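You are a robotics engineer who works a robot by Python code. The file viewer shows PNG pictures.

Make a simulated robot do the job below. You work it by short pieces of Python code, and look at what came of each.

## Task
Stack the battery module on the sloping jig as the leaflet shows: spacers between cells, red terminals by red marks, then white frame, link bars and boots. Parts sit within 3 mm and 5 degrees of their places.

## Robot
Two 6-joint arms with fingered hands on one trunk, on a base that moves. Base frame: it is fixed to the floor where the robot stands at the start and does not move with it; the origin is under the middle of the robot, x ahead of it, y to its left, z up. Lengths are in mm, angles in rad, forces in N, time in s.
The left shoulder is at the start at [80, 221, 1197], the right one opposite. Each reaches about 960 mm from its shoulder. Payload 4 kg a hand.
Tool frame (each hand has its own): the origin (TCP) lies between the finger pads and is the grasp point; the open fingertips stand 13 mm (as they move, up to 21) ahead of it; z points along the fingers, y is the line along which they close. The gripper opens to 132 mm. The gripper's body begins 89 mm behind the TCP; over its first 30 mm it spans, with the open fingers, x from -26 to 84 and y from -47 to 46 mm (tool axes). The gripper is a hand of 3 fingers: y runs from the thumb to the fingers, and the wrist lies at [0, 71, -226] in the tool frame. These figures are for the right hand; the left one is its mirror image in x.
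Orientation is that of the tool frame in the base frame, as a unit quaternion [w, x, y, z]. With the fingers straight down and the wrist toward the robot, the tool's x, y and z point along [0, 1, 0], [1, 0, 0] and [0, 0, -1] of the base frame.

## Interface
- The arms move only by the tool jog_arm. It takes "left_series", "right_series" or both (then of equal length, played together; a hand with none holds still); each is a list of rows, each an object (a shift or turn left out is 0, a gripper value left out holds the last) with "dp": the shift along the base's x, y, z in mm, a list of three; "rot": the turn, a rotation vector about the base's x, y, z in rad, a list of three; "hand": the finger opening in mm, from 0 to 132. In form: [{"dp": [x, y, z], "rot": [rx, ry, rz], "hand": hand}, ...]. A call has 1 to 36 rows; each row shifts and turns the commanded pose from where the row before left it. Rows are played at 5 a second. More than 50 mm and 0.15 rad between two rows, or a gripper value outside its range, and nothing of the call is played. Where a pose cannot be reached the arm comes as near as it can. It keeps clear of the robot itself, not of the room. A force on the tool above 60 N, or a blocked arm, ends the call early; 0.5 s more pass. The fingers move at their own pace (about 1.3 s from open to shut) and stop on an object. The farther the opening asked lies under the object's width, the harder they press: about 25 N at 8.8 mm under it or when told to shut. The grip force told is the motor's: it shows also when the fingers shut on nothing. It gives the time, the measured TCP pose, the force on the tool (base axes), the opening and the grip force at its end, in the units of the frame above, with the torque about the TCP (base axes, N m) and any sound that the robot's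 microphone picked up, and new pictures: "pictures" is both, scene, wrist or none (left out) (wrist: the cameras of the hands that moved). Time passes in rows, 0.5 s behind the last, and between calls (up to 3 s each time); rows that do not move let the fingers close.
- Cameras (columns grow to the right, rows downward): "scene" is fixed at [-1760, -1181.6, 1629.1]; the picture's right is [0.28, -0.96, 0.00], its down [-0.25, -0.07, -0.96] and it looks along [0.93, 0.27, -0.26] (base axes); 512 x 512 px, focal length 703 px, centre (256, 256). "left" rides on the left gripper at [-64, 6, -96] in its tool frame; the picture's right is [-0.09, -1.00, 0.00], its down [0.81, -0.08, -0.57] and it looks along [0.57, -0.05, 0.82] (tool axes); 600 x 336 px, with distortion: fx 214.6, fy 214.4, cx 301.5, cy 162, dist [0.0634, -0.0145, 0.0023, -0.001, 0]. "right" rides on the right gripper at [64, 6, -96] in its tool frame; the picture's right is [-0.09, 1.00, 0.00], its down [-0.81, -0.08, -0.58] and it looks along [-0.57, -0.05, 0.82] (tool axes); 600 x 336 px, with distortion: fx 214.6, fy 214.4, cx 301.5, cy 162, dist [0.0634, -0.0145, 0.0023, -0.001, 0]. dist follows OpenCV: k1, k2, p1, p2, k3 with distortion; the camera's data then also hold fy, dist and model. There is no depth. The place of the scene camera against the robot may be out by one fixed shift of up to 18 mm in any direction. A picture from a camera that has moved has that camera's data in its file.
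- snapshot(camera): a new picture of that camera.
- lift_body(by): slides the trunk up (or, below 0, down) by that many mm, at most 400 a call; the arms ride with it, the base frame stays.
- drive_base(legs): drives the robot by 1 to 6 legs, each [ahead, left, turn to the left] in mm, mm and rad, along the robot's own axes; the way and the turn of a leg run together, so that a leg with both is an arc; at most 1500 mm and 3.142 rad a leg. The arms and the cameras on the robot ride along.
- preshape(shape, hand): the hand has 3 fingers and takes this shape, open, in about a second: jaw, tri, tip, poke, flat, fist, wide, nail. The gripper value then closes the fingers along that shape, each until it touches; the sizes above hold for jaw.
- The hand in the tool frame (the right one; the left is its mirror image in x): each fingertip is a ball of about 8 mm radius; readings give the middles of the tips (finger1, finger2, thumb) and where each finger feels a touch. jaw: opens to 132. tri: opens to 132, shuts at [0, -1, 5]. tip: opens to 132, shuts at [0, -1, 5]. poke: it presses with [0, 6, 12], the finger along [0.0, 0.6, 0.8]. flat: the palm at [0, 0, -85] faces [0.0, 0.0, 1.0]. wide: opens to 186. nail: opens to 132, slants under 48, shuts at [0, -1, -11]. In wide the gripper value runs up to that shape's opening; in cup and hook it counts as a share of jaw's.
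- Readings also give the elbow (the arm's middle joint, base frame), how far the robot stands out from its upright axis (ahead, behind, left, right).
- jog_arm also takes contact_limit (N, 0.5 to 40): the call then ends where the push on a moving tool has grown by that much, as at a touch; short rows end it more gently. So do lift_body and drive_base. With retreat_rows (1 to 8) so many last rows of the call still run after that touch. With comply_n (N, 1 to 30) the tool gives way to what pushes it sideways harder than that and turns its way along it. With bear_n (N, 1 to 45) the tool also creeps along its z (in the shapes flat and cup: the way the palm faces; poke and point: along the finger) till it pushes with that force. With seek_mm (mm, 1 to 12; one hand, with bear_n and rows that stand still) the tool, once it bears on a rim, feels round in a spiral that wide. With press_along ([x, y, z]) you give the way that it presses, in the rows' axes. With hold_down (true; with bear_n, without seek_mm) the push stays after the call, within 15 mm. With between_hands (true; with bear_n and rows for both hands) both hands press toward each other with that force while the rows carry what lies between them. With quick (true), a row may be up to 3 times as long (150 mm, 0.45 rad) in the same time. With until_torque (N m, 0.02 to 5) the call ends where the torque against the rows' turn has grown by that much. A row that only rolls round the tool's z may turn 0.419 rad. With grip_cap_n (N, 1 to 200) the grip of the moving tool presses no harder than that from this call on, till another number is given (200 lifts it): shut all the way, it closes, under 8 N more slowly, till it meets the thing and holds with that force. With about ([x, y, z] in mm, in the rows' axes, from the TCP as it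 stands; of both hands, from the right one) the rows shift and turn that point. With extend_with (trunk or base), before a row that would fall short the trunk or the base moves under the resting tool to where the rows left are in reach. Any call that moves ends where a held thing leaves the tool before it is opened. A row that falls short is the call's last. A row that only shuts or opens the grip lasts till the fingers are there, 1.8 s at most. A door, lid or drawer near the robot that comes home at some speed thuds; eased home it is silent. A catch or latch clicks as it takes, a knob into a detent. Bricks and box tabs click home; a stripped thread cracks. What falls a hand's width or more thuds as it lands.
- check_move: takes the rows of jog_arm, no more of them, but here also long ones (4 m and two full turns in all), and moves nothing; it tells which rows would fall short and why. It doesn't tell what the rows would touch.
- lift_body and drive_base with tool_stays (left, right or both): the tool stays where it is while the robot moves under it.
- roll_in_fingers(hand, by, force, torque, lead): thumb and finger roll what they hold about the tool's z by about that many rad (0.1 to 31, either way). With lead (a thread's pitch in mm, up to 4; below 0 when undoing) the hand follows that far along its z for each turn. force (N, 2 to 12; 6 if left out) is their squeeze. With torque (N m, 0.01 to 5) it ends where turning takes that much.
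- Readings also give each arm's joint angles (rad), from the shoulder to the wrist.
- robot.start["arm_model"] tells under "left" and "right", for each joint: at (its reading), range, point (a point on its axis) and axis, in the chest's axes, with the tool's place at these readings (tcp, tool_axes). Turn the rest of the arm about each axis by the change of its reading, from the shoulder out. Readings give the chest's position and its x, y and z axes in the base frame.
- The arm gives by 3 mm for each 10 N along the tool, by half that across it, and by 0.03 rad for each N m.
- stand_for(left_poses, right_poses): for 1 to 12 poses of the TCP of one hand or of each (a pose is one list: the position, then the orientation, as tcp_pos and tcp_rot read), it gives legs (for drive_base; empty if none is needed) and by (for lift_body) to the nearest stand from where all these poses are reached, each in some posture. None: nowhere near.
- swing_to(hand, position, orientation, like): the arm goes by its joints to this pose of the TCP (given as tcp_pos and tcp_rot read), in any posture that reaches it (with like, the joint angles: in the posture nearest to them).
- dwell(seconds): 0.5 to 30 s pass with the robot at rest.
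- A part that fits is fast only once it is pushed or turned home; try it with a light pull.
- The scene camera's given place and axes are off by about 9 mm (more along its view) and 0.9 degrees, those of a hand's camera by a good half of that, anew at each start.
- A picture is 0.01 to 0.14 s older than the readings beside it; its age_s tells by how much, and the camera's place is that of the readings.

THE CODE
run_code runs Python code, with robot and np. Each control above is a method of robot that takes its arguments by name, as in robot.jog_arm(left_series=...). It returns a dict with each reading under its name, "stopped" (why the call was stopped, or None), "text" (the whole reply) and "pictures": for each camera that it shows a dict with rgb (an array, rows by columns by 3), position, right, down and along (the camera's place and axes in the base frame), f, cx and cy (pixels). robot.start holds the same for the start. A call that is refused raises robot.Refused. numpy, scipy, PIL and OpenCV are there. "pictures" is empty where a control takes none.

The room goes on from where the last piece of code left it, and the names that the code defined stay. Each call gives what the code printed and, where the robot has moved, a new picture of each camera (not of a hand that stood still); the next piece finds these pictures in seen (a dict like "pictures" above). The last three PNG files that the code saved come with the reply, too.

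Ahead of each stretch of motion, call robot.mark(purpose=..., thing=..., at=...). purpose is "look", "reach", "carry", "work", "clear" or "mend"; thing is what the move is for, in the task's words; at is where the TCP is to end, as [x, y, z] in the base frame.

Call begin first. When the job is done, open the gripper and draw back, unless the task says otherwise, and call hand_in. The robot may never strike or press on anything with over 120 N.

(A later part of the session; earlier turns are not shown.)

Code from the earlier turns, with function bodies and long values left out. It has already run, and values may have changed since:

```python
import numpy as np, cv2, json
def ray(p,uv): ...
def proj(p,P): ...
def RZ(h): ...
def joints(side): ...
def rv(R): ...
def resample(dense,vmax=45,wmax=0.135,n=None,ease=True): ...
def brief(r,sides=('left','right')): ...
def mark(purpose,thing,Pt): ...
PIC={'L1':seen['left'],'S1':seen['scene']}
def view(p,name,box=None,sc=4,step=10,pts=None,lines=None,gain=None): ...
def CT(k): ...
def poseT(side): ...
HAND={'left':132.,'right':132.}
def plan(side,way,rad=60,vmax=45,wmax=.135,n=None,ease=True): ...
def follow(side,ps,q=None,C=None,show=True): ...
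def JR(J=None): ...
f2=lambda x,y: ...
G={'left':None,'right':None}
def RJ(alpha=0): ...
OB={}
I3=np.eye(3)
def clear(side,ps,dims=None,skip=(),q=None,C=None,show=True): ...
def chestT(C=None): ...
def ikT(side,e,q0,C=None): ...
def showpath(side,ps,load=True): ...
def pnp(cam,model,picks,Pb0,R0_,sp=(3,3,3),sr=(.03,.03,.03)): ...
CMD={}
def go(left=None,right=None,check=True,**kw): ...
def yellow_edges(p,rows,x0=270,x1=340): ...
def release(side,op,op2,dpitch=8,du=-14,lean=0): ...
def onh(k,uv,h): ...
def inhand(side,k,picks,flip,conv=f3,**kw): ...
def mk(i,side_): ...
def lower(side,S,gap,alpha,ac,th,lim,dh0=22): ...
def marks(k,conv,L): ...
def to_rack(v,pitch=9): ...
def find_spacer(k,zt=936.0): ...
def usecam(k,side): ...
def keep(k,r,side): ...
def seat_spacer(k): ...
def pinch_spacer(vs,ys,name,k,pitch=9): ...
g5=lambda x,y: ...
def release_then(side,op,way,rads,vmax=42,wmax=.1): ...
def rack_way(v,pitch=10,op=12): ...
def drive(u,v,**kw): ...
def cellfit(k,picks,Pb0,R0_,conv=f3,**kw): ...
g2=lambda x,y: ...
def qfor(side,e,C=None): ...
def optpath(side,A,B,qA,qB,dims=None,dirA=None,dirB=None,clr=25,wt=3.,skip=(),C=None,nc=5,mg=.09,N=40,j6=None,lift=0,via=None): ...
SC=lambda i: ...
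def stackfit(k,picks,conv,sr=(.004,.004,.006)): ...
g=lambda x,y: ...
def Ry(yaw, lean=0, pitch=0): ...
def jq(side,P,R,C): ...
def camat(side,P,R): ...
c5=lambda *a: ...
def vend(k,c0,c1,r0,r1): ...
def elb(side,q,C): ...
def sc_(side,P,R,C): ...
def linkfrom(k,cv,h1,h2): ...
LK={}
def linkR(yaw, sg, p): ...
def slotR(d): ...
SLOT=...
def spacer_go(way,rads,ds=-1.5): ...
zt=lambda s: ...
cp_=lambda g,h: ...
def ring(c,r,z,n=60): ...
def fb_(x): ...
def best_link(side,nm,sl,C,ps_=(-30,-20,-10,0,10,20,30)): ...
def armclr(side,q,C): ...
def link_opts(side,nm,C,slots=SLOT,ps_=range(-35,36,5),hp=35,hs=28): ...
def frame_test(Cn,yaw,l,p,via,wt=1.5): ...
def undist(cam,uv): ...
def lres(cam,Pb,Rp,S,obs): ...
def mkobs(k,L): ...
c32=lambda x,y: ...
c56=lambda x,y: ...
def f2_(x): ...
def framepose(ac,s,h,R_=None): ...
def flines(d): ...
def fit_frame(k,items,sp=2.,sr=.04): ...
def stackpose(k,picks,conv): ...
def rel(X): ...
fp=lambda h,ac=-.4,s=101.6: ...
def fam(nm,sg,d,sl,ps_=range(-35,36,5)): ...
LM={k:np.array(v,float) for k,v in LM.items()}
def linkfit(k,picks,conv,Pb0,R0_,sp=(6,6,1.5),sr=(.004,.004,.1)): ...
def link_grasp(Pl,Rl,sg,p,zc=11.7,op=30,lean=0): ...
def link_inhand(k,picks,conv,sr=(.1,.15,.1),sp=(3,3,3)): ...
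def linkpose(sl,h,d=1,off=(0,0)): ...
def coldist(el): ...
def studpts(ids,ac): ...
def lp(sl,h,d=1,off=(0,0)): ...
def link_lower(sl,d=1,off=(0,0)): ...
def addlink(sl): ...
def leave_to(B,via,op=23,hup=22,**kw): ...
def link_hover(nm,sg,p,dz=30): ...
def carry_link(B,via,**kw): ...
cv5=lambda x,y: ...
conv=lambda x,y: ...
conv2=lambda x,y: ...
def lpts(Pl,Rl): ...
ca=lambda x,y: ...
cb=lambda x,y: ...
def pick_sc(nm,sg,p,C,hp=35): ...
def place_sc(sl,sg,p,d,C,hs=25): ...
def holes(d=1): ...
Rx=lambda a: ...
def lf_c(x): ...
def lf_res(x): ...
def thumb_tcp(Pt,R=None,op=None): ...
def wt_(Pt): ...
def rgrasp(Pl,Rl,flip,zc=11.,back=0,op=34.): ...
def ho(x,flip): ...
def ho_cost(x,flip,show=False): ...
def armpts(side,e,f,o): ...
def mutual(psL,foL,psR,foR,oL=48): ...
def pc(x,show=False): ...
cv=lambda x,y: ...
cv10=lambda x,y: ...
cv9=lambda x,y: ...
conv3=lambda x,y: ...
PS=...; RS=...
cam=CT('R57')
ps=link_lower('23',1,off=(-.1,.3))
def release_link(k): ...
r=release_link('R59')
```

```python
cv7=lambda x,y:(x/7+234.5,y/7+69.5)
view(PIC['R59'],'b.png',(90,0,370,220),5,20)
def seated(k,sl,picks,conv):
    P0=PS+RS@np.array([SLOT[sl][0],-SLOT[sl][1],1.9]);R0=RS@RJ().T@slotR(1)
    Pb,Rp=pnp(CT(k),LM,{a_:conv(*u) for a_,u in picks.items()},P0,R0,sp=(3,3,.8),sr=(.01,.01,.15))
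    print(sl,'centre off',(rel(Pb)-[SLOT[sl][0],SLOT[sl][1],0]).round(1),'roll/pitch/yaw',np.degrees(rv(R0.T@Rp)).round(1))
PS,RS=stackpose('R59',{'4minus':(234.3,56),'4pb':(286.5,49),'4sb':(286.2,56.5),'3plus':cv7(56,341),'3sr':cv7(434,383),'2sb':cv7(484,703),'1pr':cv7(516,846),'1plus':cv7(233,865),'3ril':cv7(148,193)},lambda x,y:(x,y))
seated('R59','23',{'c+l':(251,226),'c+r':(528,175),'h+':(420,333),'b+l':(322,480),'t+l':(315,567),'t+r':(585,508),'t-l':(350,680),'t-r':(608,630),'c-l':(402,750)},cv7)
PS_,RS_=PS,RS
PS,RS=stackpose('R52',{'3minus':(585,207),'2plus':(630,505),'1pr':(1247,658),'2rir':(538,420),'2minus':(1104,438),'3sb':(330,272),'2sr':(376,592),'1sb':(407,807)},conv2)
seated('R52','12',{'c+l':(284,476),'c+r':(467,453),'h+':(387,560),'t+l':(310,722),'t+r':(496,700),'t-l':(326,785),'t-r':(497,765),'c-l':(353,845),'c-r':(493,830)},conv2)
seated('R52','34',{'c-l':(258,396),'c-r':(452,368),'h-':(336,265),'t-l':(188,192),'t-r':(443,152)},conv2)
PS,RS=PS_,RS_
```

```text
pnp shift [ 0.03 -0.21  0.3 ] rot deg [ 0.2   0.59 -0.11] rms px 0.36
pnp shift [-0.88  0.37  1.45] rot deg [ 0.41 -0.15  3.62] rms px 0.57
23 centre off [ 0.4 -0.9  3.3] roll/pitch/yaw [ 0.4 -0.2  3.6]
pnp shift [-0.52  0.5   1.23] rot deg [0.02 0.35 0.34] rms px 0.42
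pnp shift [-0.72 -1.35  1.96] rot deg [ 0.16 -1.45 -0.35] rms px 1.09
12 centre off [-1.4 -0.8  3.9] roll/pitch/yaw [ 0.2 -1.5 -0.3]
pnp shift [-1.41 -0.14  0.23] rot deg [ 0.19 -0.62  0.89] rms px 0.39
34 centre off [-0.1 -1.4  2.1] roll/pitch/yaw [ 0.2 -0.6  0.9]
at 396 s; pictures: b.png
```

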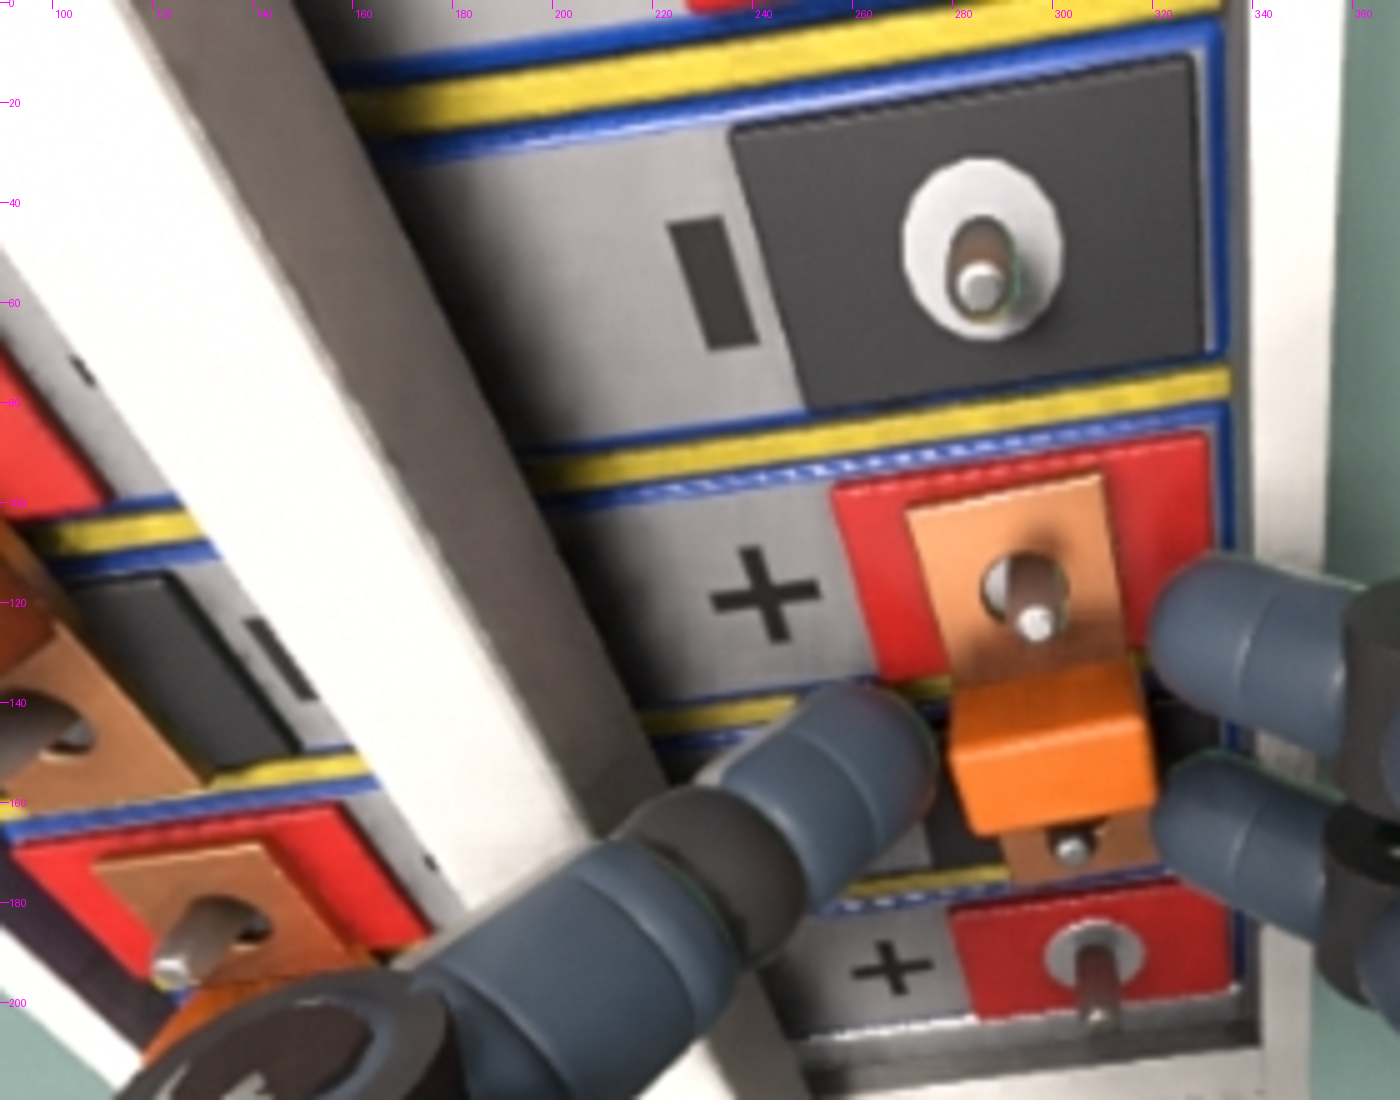

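```python
addlink('23');OB['bootR']=(np.array([564,-557,852.]),I3,np.array([12,12,10.]))
def leave2(B,via,hup=20,op=24.,**kw):
    CMD.pop('right',None);P,R=poseT('right');M=JR();HAND['right']=op
    a_=[(P+M@[0,0,4],R,op),(P+M@[0,0,11],R,op),(P+M@[0,0,hup],R,op)];qA=ikT('right',a_[-1],joints('right'))[0]
    o=dict(dirA=M@[0,.4,1],dirB=[0,-.1,-1],clr=30,wt=.2,nc=5,via=via);o.update(kw)
    d=resample(optpath('right',a_[-1],B,qA,qfor('right',B),**o),46,.147)
    return a_+[(e[0],e[1],B[2] if i>=1 else op) for i,e in enumerate(d)]
C0=chestT()[0]
B=link_hover('l3',-1,-4,dz=30);B=(B[0]+[1.5,-1,0],B[1],33.)
ps=leave2(B,[(520,-60,1080),(530,-220,1085),(600,-480,980)])
showpath('right',ps,False);fo=clear('right',ps)
```

```text
527,14,1006 t17; 527,16,1013 t17; 527,19,1021 t17; 527,19,1032 t15; 529,5,1052 t10; 534,-20,1069 t6; 540,-53,1084 t2; 547,-89,1096 t1; 556,-123,1103 t2; 565,-155,1103 t3; 575,-187,1098 t3; 584,-219,1088 t3; 592,-251,1076 t3; 599,-283,1062 t2; 606,-317,1048 t2; 614,-352,1034 t3; 622,-389,1020 t3; 629,-428,1004 t3; 635,-470,988 t3; 640,-511,969 t4; 642,-549,948 t4; 643,-576,923 t4; 643,-586,902 t4; 643,-588,891 t4
right rows 24 worst margin (np.float64(0.09), 6) maxerr 0.0 q end [ 0.79  0.27  0.    1.07 -0.65 -1.63 -1.02] elbow [ 478. -321. 1232.] min elbow z 1207
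h-3:studs m0.23 | h4:studs m0.22 | h13:studs m0.20 | h22:lk23 m0.17 | h29:barS m0.13 | h33:barS m0.10 | h33:barS m0.09 | h30:barS m0.09 | h42:barS m0.11 | h39:barS m0.10 | h52:barS m0.11 | h72:barS m0.15 | h86:slope m0.20 | h77:rail1 m0.25 | h83:slope m0.27 | h100:slope m0.28 | h123:slope m0.29 | h148:table m0.29 | h132:table m0.30 | h107:bootR m0.31 | h86:bootR m0.33 | h67:table m0.35 | h46:table m0.37 | h36:table m0.38
at 396 s; pictures: none, as the robot has not moved
```

```python
mark('clear','link bar 2-3',ps[2][0])
r=go(right=ps[:3],pictures='wrist');keep('R60',r,'right')
view(PIC['R60'],'a.png',(220,30,380,200),7,10)
```

```text
right T [ 528.3   19.3 1019.9] z [-0.027, -0.291, -0.956] y [-0.999, 0.044, 0.014] F [ 0.9  0.5 -0.8] open 23.1 grip 0.0 q [-1.32 -0.15  0.    1.92 -0.75 -1.8  -2.06] touch None
t 396.6 base [236.9, -189.2, -0.652] chest [239.9, -188.0, 1583.4] stopped None
  >> right joints allow a turn about the tool's z of: [0.349, -0.873]
  >> stops so far: 1
  err right [ 0.6 -0.6 -1.7] [0.05 0.04 0.03]
at 397 s; pictures: scene, right, a.png
```

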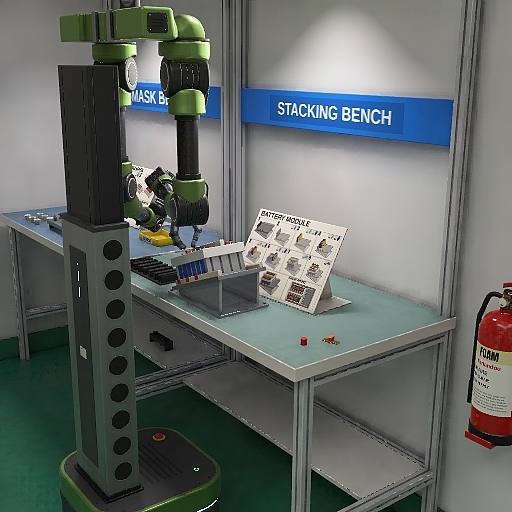

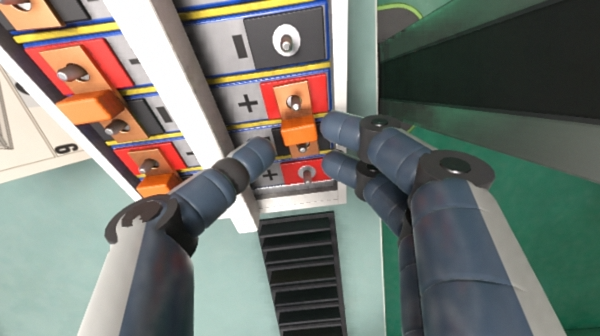

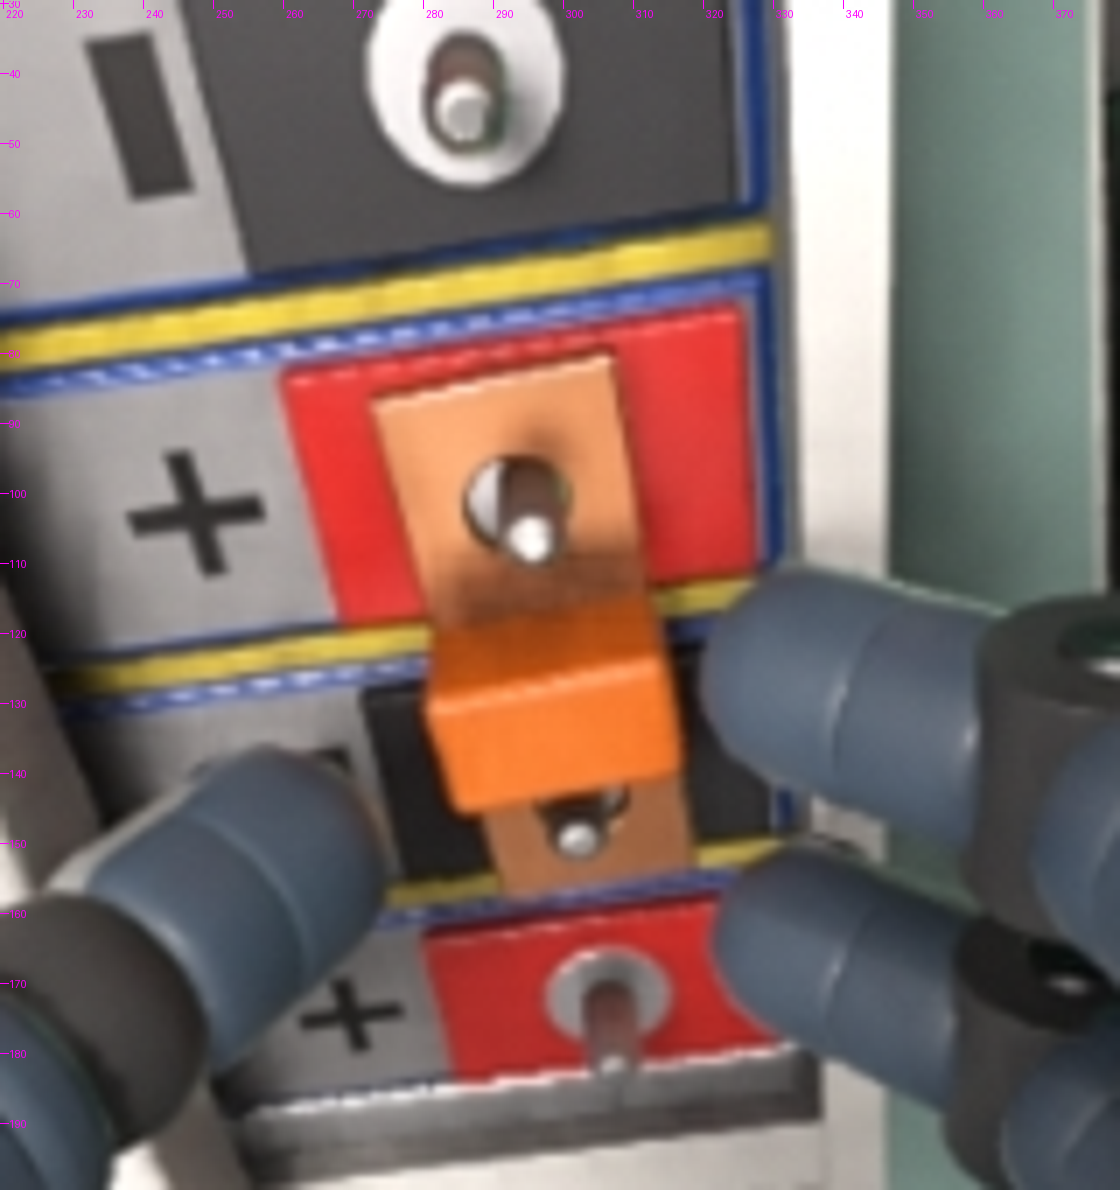

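```python
cvb=lambda x,y:(x/7+219.5,y/7+29.5)
PS,RS=stackpose('R60',{'4minus':(139,117),'4sb':(464,110),'3plus':(196,514),'3sr':(532,538),'2sb':(577,838),'1pr':(608,995),'1plus':(351,1016),'3ril':(279,375),'1ril':(425,935),'1sr':(613,1066)},cvb)
def onstack(k,uv,h):
    o,r_=ray(CT(k),uv);n=RS[:,2];t=((PS+n*h-o)@n)/(r_@n);return rel(o+r_*t)
pts={k:onstack('R60',cvb(*u),4.4) for k,u in {'c+l':(372,403),'c+r':(615,355),'c-l':(507,902),'c-r':(697,866)}.items()}
print({k:v.round(1).tolist() for k,v in pts.items()})
for a,b in(('c+l','c-l'),('c+r','c-r')): d=pts[a]-pts[b];print('long edge yaw',np.degrees(np.arctan2(d[0],d[1])).round(1),np.linalg.norm(d).round(1))
for a,b in(('c+l','c+r'),('c-l','c-r')): d=pts[a]-pts[b];print('short edge yaw',np.degrees(np.arctan2(-d[1],d[0])).round(1),np.linalg.norm(d).round(1))
print([onstack('R60',cvb(*u),13.9).round(1).tolist() for u in((464,110),(532,538),(577,838),(613,1066))])
```

```text
pnp shift [ 1.26 -0.08  0.66] rot deg [-0.07  0.24  0.25] rms px 0.31
{'c+l': [-40.9, 95.3, 4.4], 'c+r': [-60.9, 96.3, 4.4], 'c-l': [-43.6, 42.7, 4.4], 'c-r': [-63.5, 44.2, 4.4]}
long edge yaw 2.9 52.7
long edge yaw 2.9 52.2
short edge yaw 2.9 20.0
short edge yaw 4.3 20.0
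[[-52.4, 116.7, 13.9], [-52.5, 86.3, 13.9], [-52.2, 56.5, 13.9], [-52.2, 26.6, 13.9]]
at 397 s; pictures: none, as the robot has not moved
```

```python
mark('reach','link bar',B[0])
r=go(right=ps[3:],pictures='wrist');keep('R61',r,'right')
Pl,yaw=LK['l3'];Rl=RZ(np.radians(yaw))
print({k:((np.ravel(proj(CT('R61'),Pl+Rl@LM[k]))-[254.5,69.5])*10).round().tolist() for k in ('c+l','c+r','c-l','c-r')})
view(PIC['R61'],'a.png',(255,70,355,170),10,10)
print(proj(CT('R61'),[564,-557,852]))
```

```text
right T [ 645.8 -587.8  892.1] z [0.017, -0.068, -0.998] y [0.948, 0.318, -0.006] F [-0.6  0.2  0. ] open 31.6 grip 0.1 q [ 0.79  0.26  0.    1.08 -0.65 -1.64 -1.03] touch None
t 402.0 base [236.9, -189.2, -0.652] chest [240.0, -189.0, 1583.0] stopped None
  >> right joints allow a turn about the tool's z of: [4.189, -1.745]
  >> stops so far: 1
  err right [1.9 0.3 0.3] [-0.1   0.31  0.4 ]
{'c+l': [205.0, 55.0], 'c+r': [530.0, 27.0], 'c-l': [313.0, 745.0], 'c-r': [572.0, 726.0]}
[[156.6   29.68]]
at 402 s; pictures: scene, right, a.png
```

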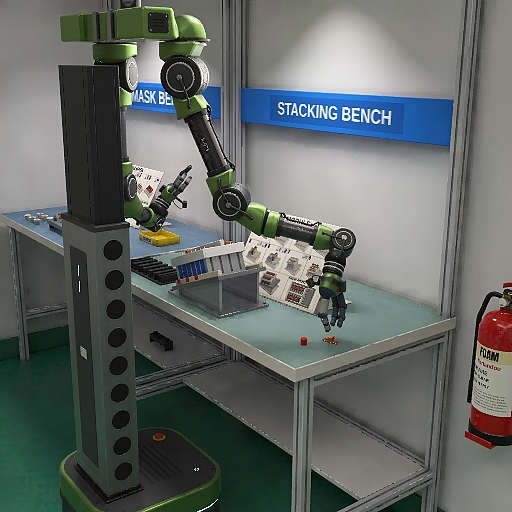

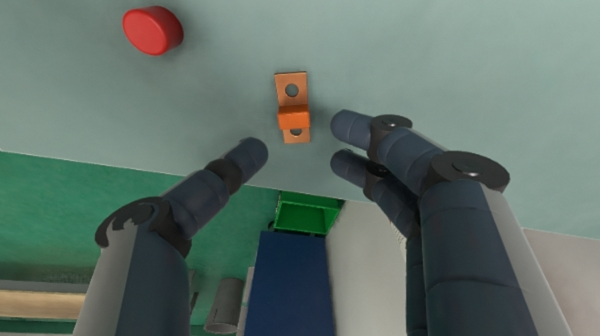

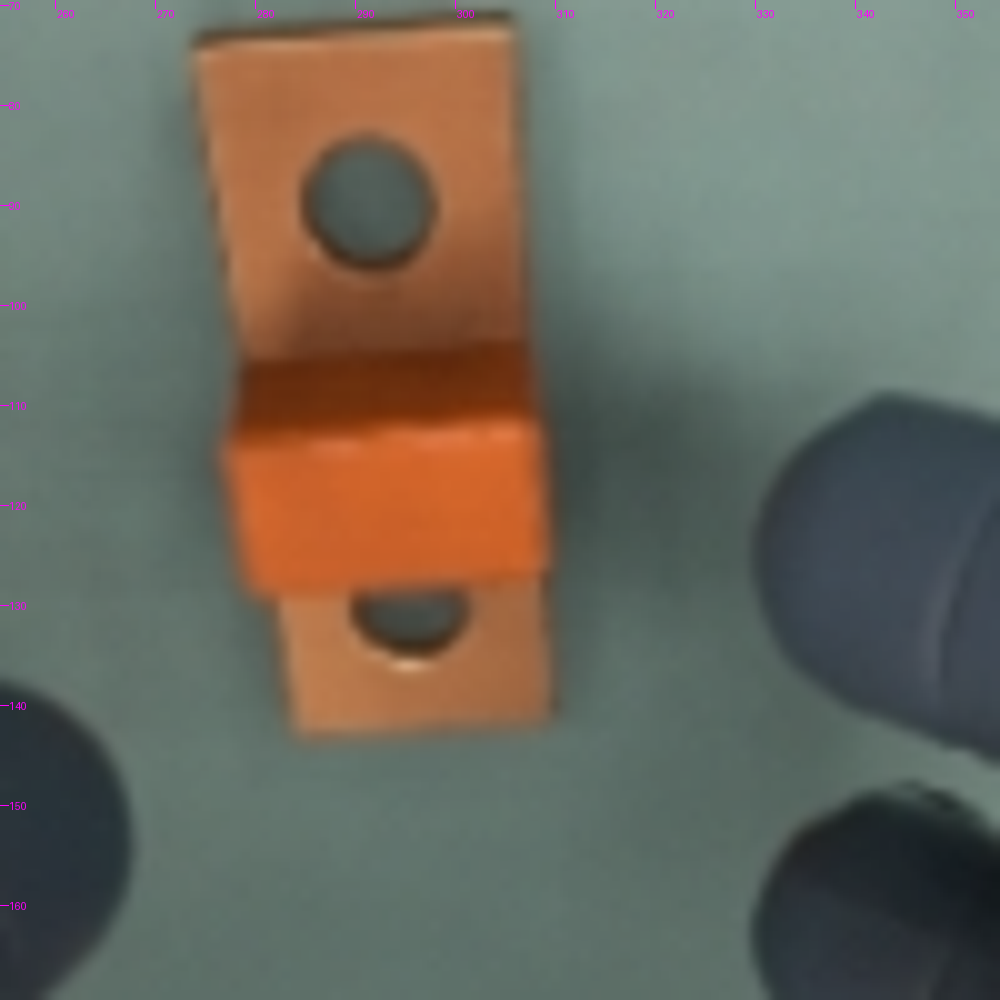

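```python
Pl,Rl=linkfit('R61',{'c+l':(194,50),'c+r':(514,28),'h+':(369,203),'b+l':(242,365),'b+r':(528,343),'t+l':(224,443),'t+r':(543,420),'t-l':(250,600),'t-r':(550,573),'c-l':(296,742),'c-r':(556,720)},cv10,Pl,Rl)
HAND['right']=33.
ps=link_grasp(Pl,Rl,-1,-4,zc=11.5,op=33)
follow('right',ps)
mark('reach','link bar',ps[-1][0])
r=go(right=ps,contact_limit=5,grip_cap_n=4.5,pictures='wrist');keep('R62',r,'right')
print([l for l in r['text'].split('\n') if 'right_fingertips' in l])
view(PIC['R62'],'a.png',(255,70,365,190),9,10)
view(PIC['R61'],'b.png',(110,0,200,70),10,10)
```

```text
pnp shift [ 0.11  1.08 -0.46] rot deg [ 0.03  0.02 -0.38] rms px 0.32
link [ 640.75 -588.28  841.74] yaw 107.79
right rows 8 worst margin (np.float64(0.38), 0) maxerr 0.0 q end [ 0.8   0.3   0.    0.91 -0.65 -1.53 -0.95] elbow [ 487. -331. 1237.] min elbow z 1231
right T [ 639.  -589.6  856.3] z [0.024, -0.072, -0.997] y [0.952, 0.307, 0.0] F [ 0.8 -0.4  0.2] open 14.2 grip 4.4 q [ 0.8   0.3   0.    0.91 -0.65 -1.52 -0.95] touch [[8.2, 11.8, 8.2], [-6.1, 11.8, 5.3], [-0.2, -8.5, 3.6]]
t 405.2 base [236.9, -189.2, -0.652] chest [240.0, -189.2, 1583.0] stopped None
  >> right joints allow a turn about the tool's z of: [4.189, -1.745]
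  >> stops so far: 1
  err right [-0.3 -1.3 -2.2] [-0.34 -0.12  0.12]
['right_fingertips: [[11.9, 15.5, 5.9], [-11.9, 14.9, 5.4], [0.2, -15.7, 4.4]]']
at 405 s; pictures: scene, right, a.png, b.png
```

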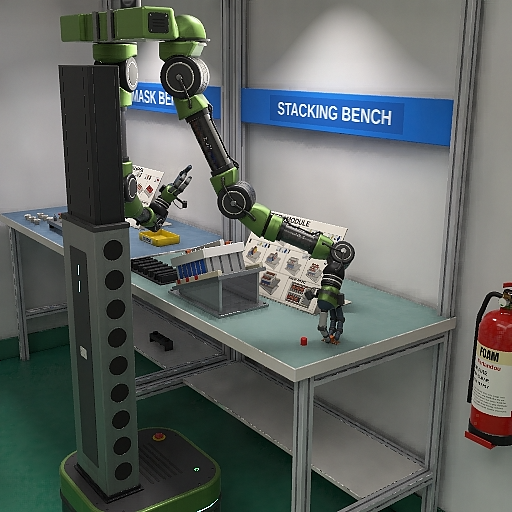

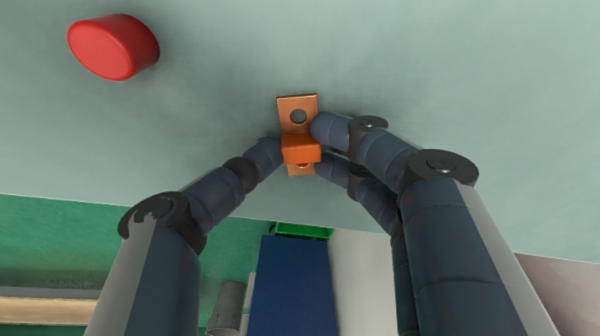

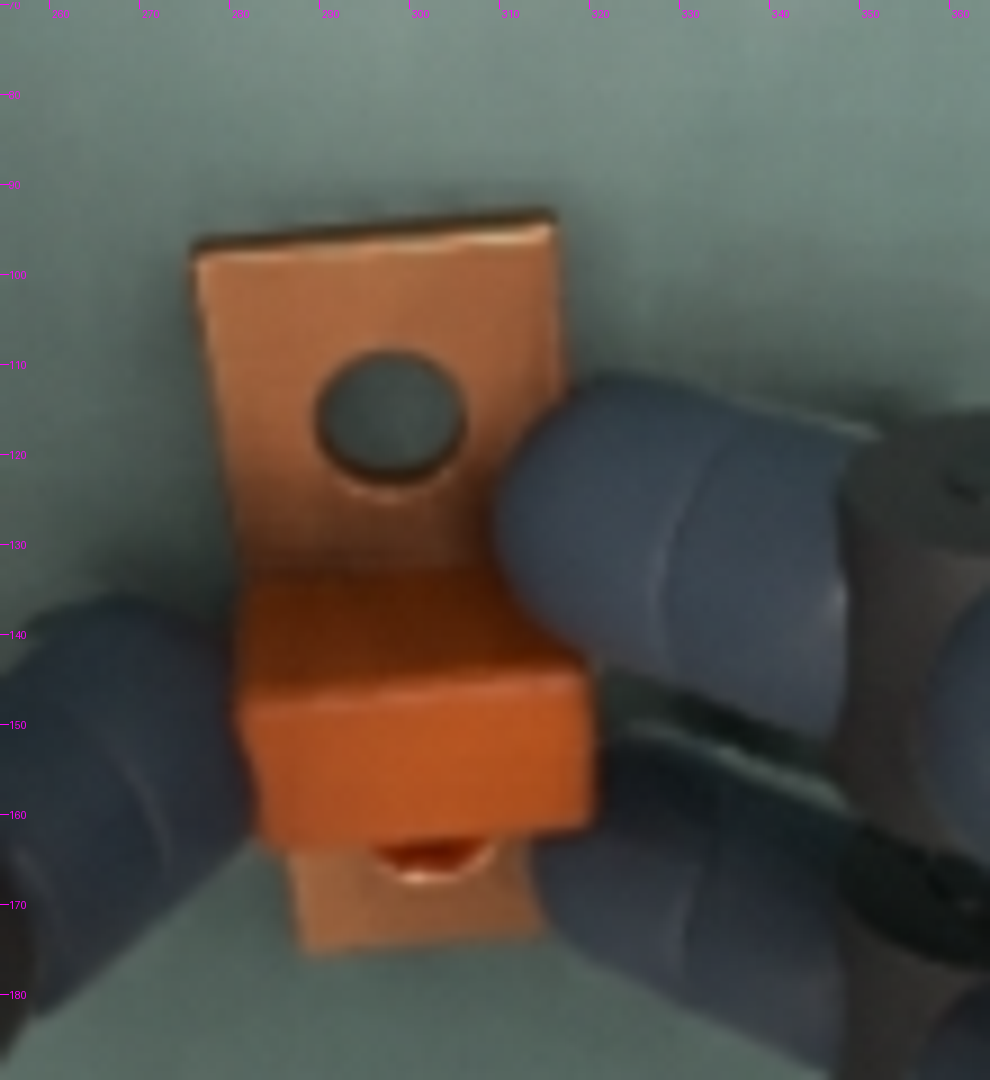

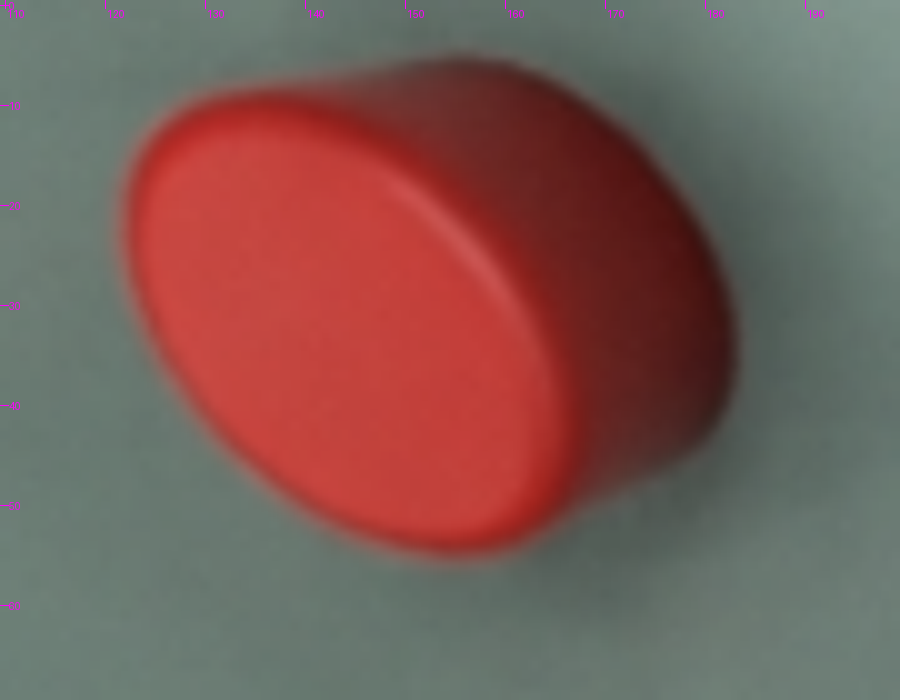

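```python
P,R=poseT('right');G['right']=(R.T@(Pl-P),R.T@Rl);print(G['right'][0])
link_inhand('R62',{'c+l':(192,258),'c+r':(556,226),'h+':(391,418),'b+l':(243,588),'t+l':(238,705),'t+r':(590,668),'t-l':(268,853),'t-r':(597,826),'c-l':(302,957)},cv9,sr=(.02,.02,.06),sp=(3,3,1.5))
B=linkpose('45',113,1);C0=chestT()[0];print(B[0],jq('right',B[0],B[1],C0))
ps=carry_link(B,[(615,-520,960),(540,-260,1090),(520,-100,1090)],wt=.3)
```

```text
[ 2.22  0.73 15.68]
pnp shift [-1.5  -0.16  0.52] rot deg [1.12 0.16 0.13] rms px 0.42
in tool [ 0.69  0.93 15.28] long axis [ 1.   -0.   -0.07] normal [-0.07  0.02 -1.  ]
[ 528.31  -36.97 1040.98] m0.24 j4 2.12 j7 -2.15
640,-588,871 t1; 638,-578,892 t2; 634,-559,912 t2; 629,-532,930 t3; 622,-500,948 t4; 614,-465,964 t4; 605,-428,981 t5; 596,-392,997 t6; 587,-356,1013 t7; 579,-321,1030 t7; 571,-287,1046 t7; 563,-254,1062 t8; 553,-222,1076 t8; 543,-192,1086 t9; 534,-162,1091 t9; 528,-132,1091 t11; 525,-101,1086 t12; 525,-72,1077 t14; 527,-49,1063 t17; 528,-39,1049 t19; 528,-36,1040 t21
right rows 21 worst margin (np.float64(0.09), 16) maxerr 0.0 q end [-1.27 -0.31  0.    2.12 -0.74 -1.77 -2.15] elbow [ 360. -299. 1214.] min elbow z 1206
h16:table p14:table m0.46 | h37:table p35:table m0.46 | h56:bootR p50:bootR m0.46 | h68:bootR p66:bootR m0.47 | h86:bootR p89:table m0.48 | h109:table p106:table m0.48 | h125:table p122:table m0.49 | h123:slope p137:table m0.48 | h97:slope p117:slope m0.42 | h78:slope p87:slope m0.33 | h66:slope p66:slope m0.26 | h68:rail-1 p67:slope m0.20 | h72:frameS p71:rail-1 m0.15 | h54:frameS p53:frameS m0.12 | h42:frameS p36:frameS m0.12 | h39:studs p29:barS m0.10 | h32:barS p30:studs m0.09 | h31:studs p28:studs m0.11 | h27:studs p24:studs m0.16 | h18:studs p15:studs m0.21 | h11:studs p9:studs m0.24
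at 405 s; pictures: none, as the robot has not moved
```

```python
mark('carry','link bar 4-5',B[0])
r=go(right=ps,pictures='wrist');keep('R63',r,'right')
print([l for l in r['text'].split('\n') if 'right_fingertips' in l or 'heard' in l])
view(PIC['R63'],'a.png',(255,70,365,190),9,10)
view(PIC['R63'],'b.png',(90,0,370,220),5,20)
```

```text
right T [ 527.2  -37.1 1039.4] z [-0.022, -0.289, -0.957] y [-1.0, 0.007, 0.021] F [ 0.6 -0.6 -0.9] open 14.2 grip 3.2 q [-1.27 -0.3   0.    2.11 -0.75 -1.78 -2.15] touch [[6.4, 11.9, 6.7], [-6.8, 12.4, 5.4], [-0.1, -8.8, 3.6]]
t 410.2 base [236.9, -189.2, -0.652] chest [238.4, -187.8, 1582.9] stopped None
  >> right joints allow a turn about the tool's z of: [0.349, -0.873]
  >> stops so far: 1
  err right [-1.1 -0.2 -1.6] [-0.35  0.06 -0.33]
['right_fingertips: [[12.7, 14.7, 5.5], [-11.9, 14.9, 5.4], [0.2, -15.7, 4.4]]']
at 410 s; pictures: scene, right, a.png, b.png
```

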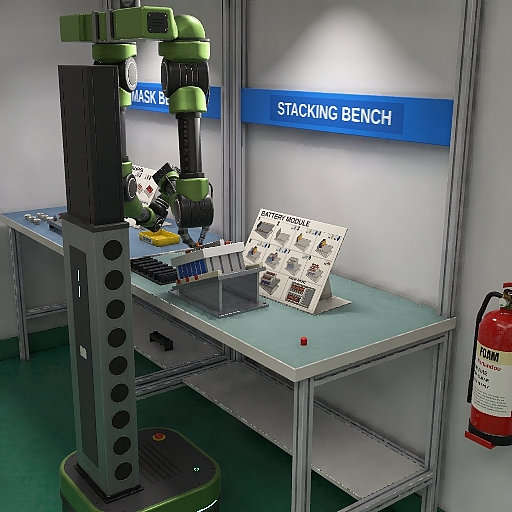

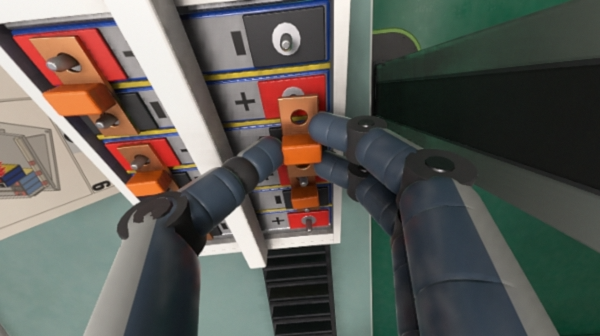

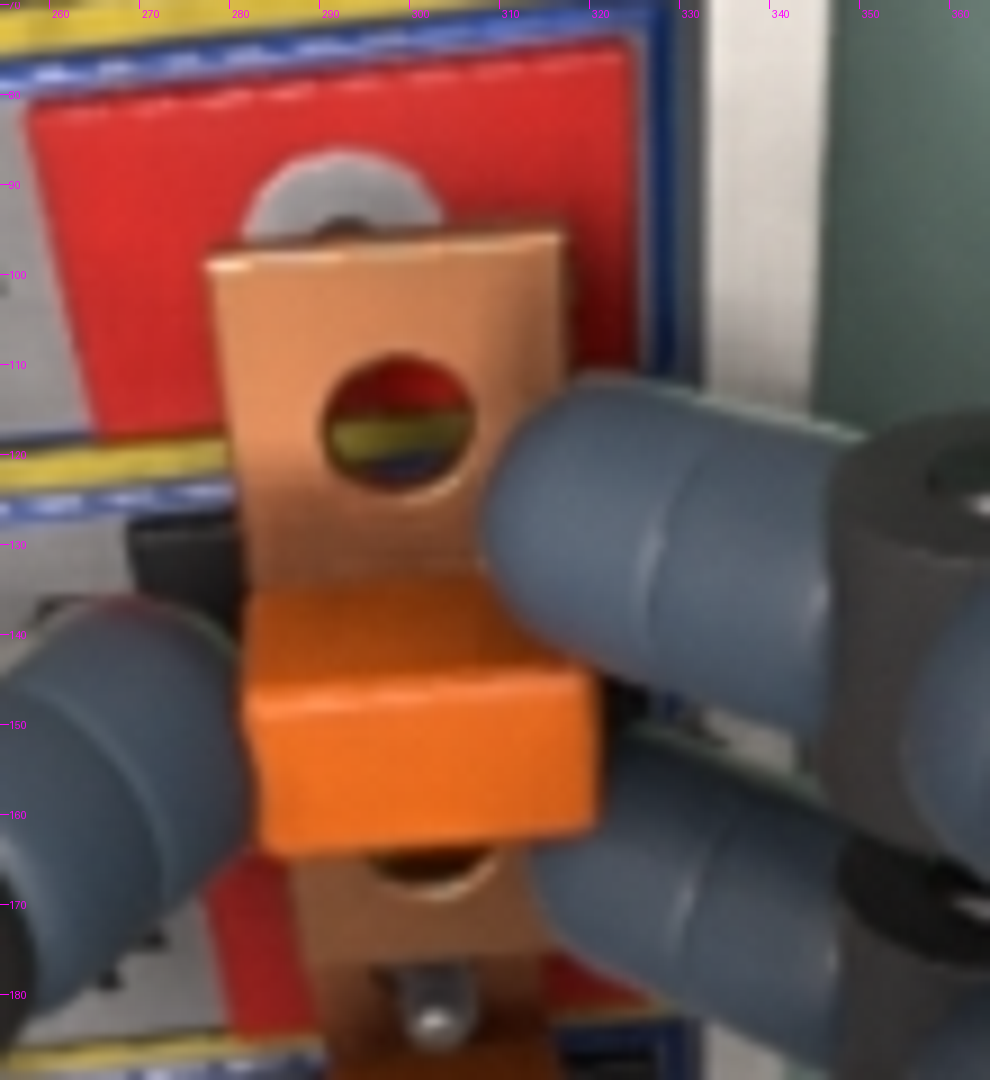

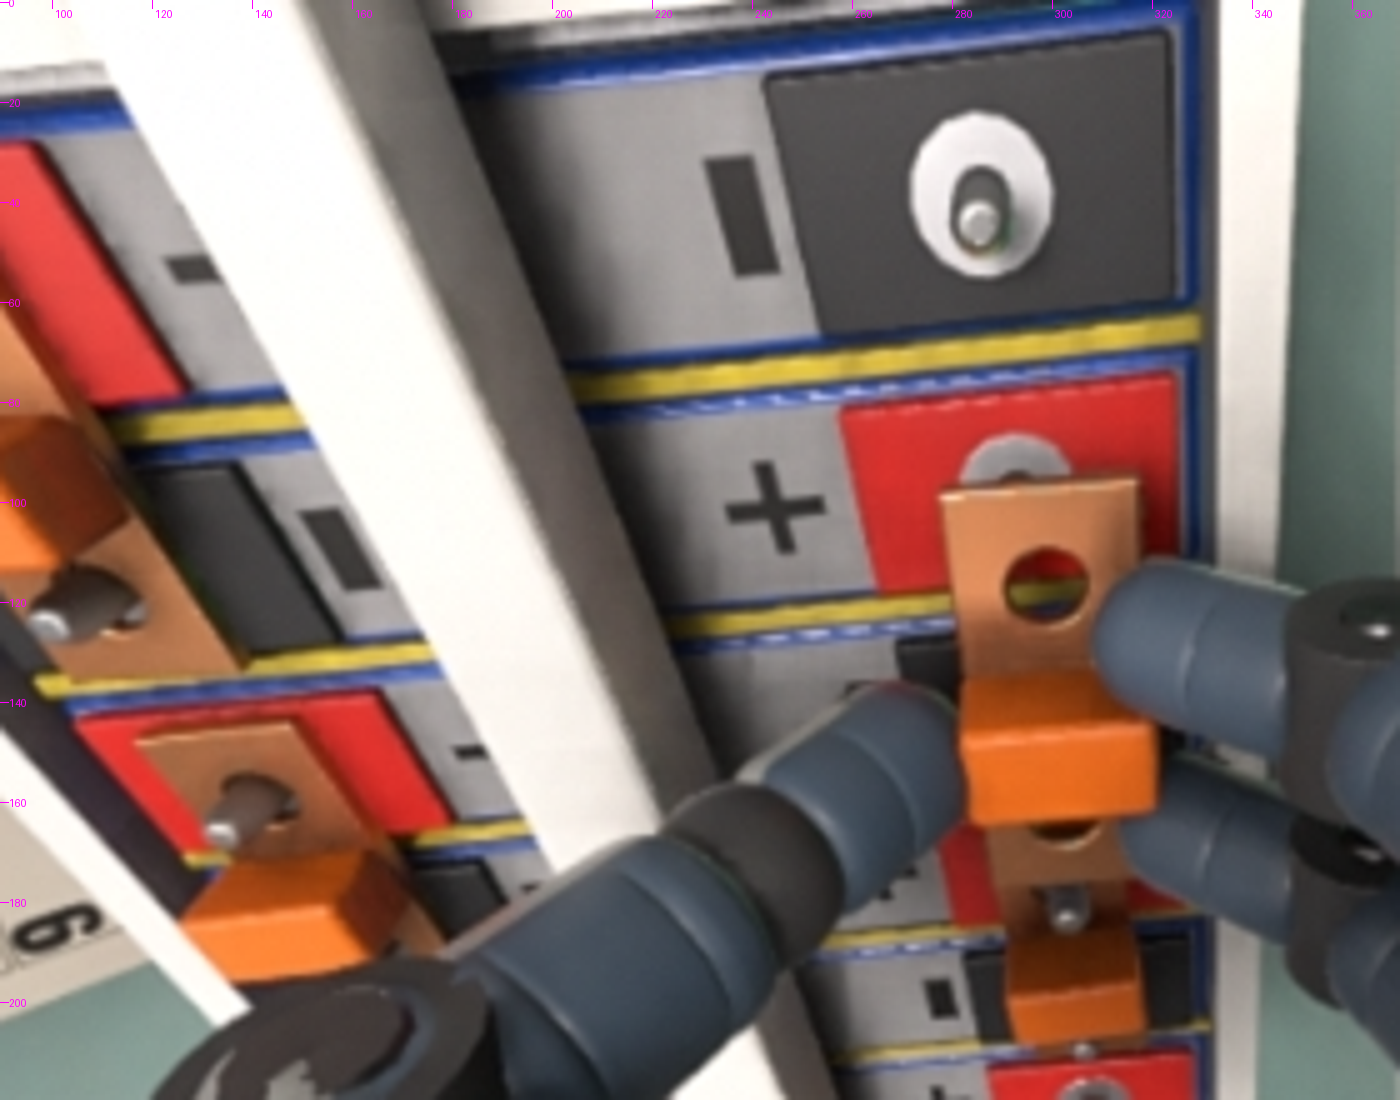

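```python
link_inhand('R63',{'c+l':(206,263),'c+r':(567,234),'h+':(398,423),'b+l':(250,595),'t+l':(244,705),'t+r':(596,673),'t-l':(264,857),'t-r':(598,828),'c-l':(305,965)},cv9,sr=(.05,.05,.08),sp=(2,2,1.5))
PS,RS=stackpose('R63',{'6minus':(741,216),'6pb':(981,194),'6sb':(977,222),'5plus':(775,508),'5sb':(47,627),'4sr':(221,833),'3sr':(1067,912),'6bir':(765,78),'5ril':(840,408),'5minus':(341,550),'2minus':(941,1000)},conv3)
holes(1)
cam=CT('R63')
for i in (3,6):
    u=np.array(proj(cam,PS+RS@[-52.5,-SC(i),13.9])).ravel();print(i,(u-[89.5,-.5])*5)
print('washer5 top edge',(np.ravel(proj(cam,PS+RS@[-52.5,-SC(5)-6.7,1.7]))-[89.5,-.5])*5)
```

```text
pnp shift [-0.75 -0.18 -0.21] rot deg [ 0.15  1.09 -0.75] rms px 0.41
in tool [-0.01  1.11 15.55] long axis [ 1.    0.01 -0.05] normal [-0.05  0.02 -1.  ]
pnp shift [-0.59  0.36  0.9 ] rot deg [-0.11 -0.53  0.23] rms px 0.49
holes (bottom) [[-54.9, 144.9, 22.3], [-54.3, 114.9, 22.7]] link roll/pitch/yaw [-0.5  0.8 -1.2]
3 [1067.59  916.39]
6 [981.77 220.95]
washer5 top edge [1011.19  430.22]
at 410 s; pictures: none, as the robot has not moved
```

```python
CMD.pop('right',None)
ps=plan('right',[lp('45',18.5,1,(-.1,.3)),lp('45',-1.5,1,(-.1,.3))],1.5,3,.02,ease=False)
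mark('carry','link bar 4-5',ps[-1][0])
r=go(right=ps,contact_limit=4,comply_n=1.5,pictures='wrist')
keep('R64',r,'right')
holes(1)
print([l for l in r['text'].split('\n') if 'right_fingertips' in l])
view(PIC['R64'],'a.png',(235,70,385,200),7,10)
```

```text
right T [ 530.5  -44.8 1025.2] z [-0.015, -0.302, -0.953] y [-1.0, -0.012, 0.019] F [-0.3  0.7  1.3] open 15.1 grip 3.2 q [-1.26 -0.33  0.    2.08 -0.74 -1.72 -2.14] touch [[7.6, 12.0, 7.4], [-7.0, 12.2, 5.1], [-0.7, -9.2, 3.7]]
t 412.4 base [236.9, -189.2, -0.652] chest [238.6, -187.9, 1582.9] stopped stopped in row 9 (right hand): the force on the tool changed by as much as was asked; the commanded pose now lies on the row's line, as far along as the tool got
  >> right joints allow a turn about the tool's z of: [0.349, -0.873]
  >> stops so far: 1
  >> stopped in row 9 (right hand): the force on the tool changed by as much as was asked; the commanded pose now lies on the row's line, as far along as the tool got
holes (bottom) [[-51.4, 148.1, 5.4], [-51.3, 118.1, 5.4]] link roll/pitch/yaw [-0.2  0.1 -0.3]
['right_fingertips: [[12.7, 14.7, 5.5], [-11.9, 14.9, 5.4], [0.2, -15.7, 4.4]]']
at 412 s; pictures: scene, right, a.png
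```

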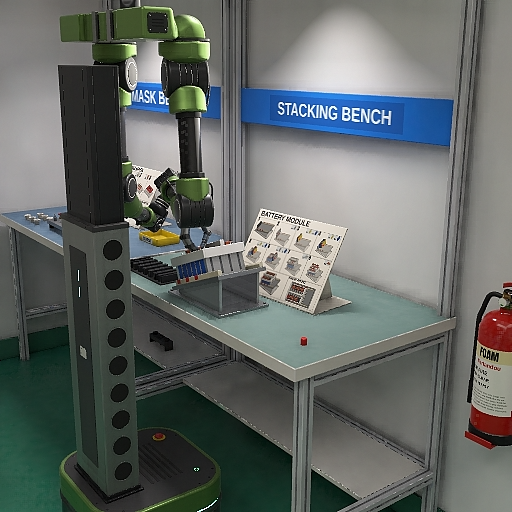

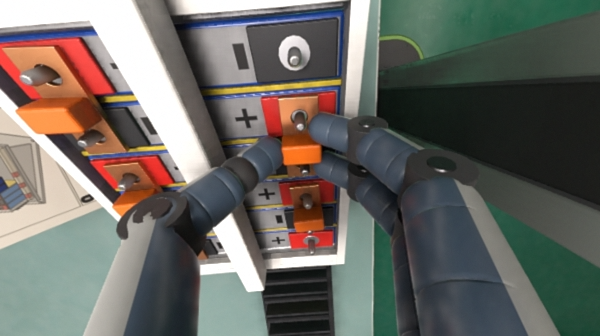

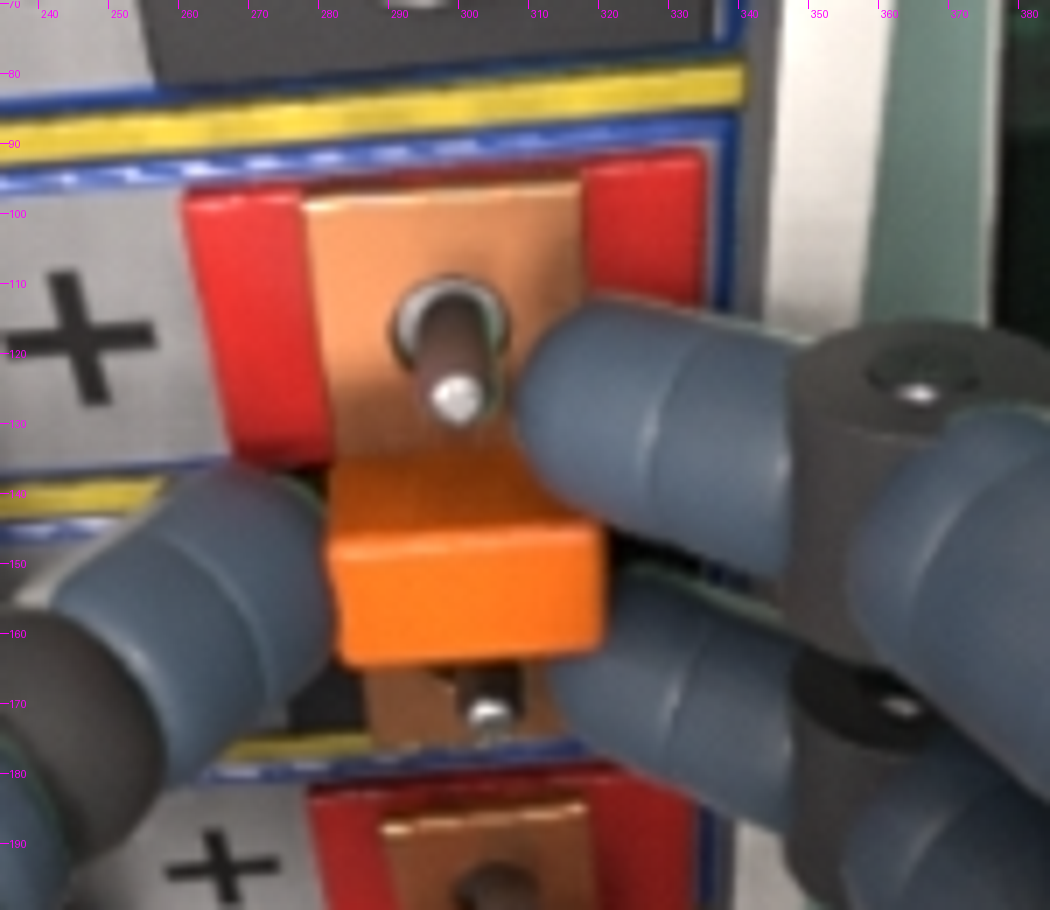

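```python
CMD.pop('right',None);mark('clear','link bar 4-5',poseT('right')[0])
r=robot.jog_arm(right_series=[{'hand':25}],grip_cap_n=15,pictures='wrist');brief(r,['right']);HAND['right']=25.;keep('R65',r,'right')
print([l for l in r['text'].split('\n') if 'right_fingertips' in l or 'right_touch' in l])
view(PIC['R65'],'a.png',(220,30,380,200),7,10)
view(PIC['R62'],'b.png',(60,0,170,90),10,10)
```

```text
right T [ 529.9  -44.1 1023.1] z [-0.014, -0.301, -0.954] y [-1.0, -0.014, 0.019] F [0.3 0.6 1.7] open 25.1 grip 0.1 q [-1.26 -0.33  0.    2.08 -0.74 -1.72 -2.14] touch [[15.8, 18.9, 14.0], None, None]
t 414.2 base [236.9, -189.2, -0.652] chest [238.4, -187.8, 1583.0] stopped None
  >> right joints allow a turn about the tool's z of: [0.349, -0.873]
  >> stops so far: 1
['right_fingertips: [[11.8, 19.5, 4.9], [-12.3, 20.2, 5.0], [0.2, -20.5, 4.1]]', 'right_touch: [[15.8, 18.9, 14.0], -, -]']
at 414 s; pictures: scene, right, a.png, b.png
```

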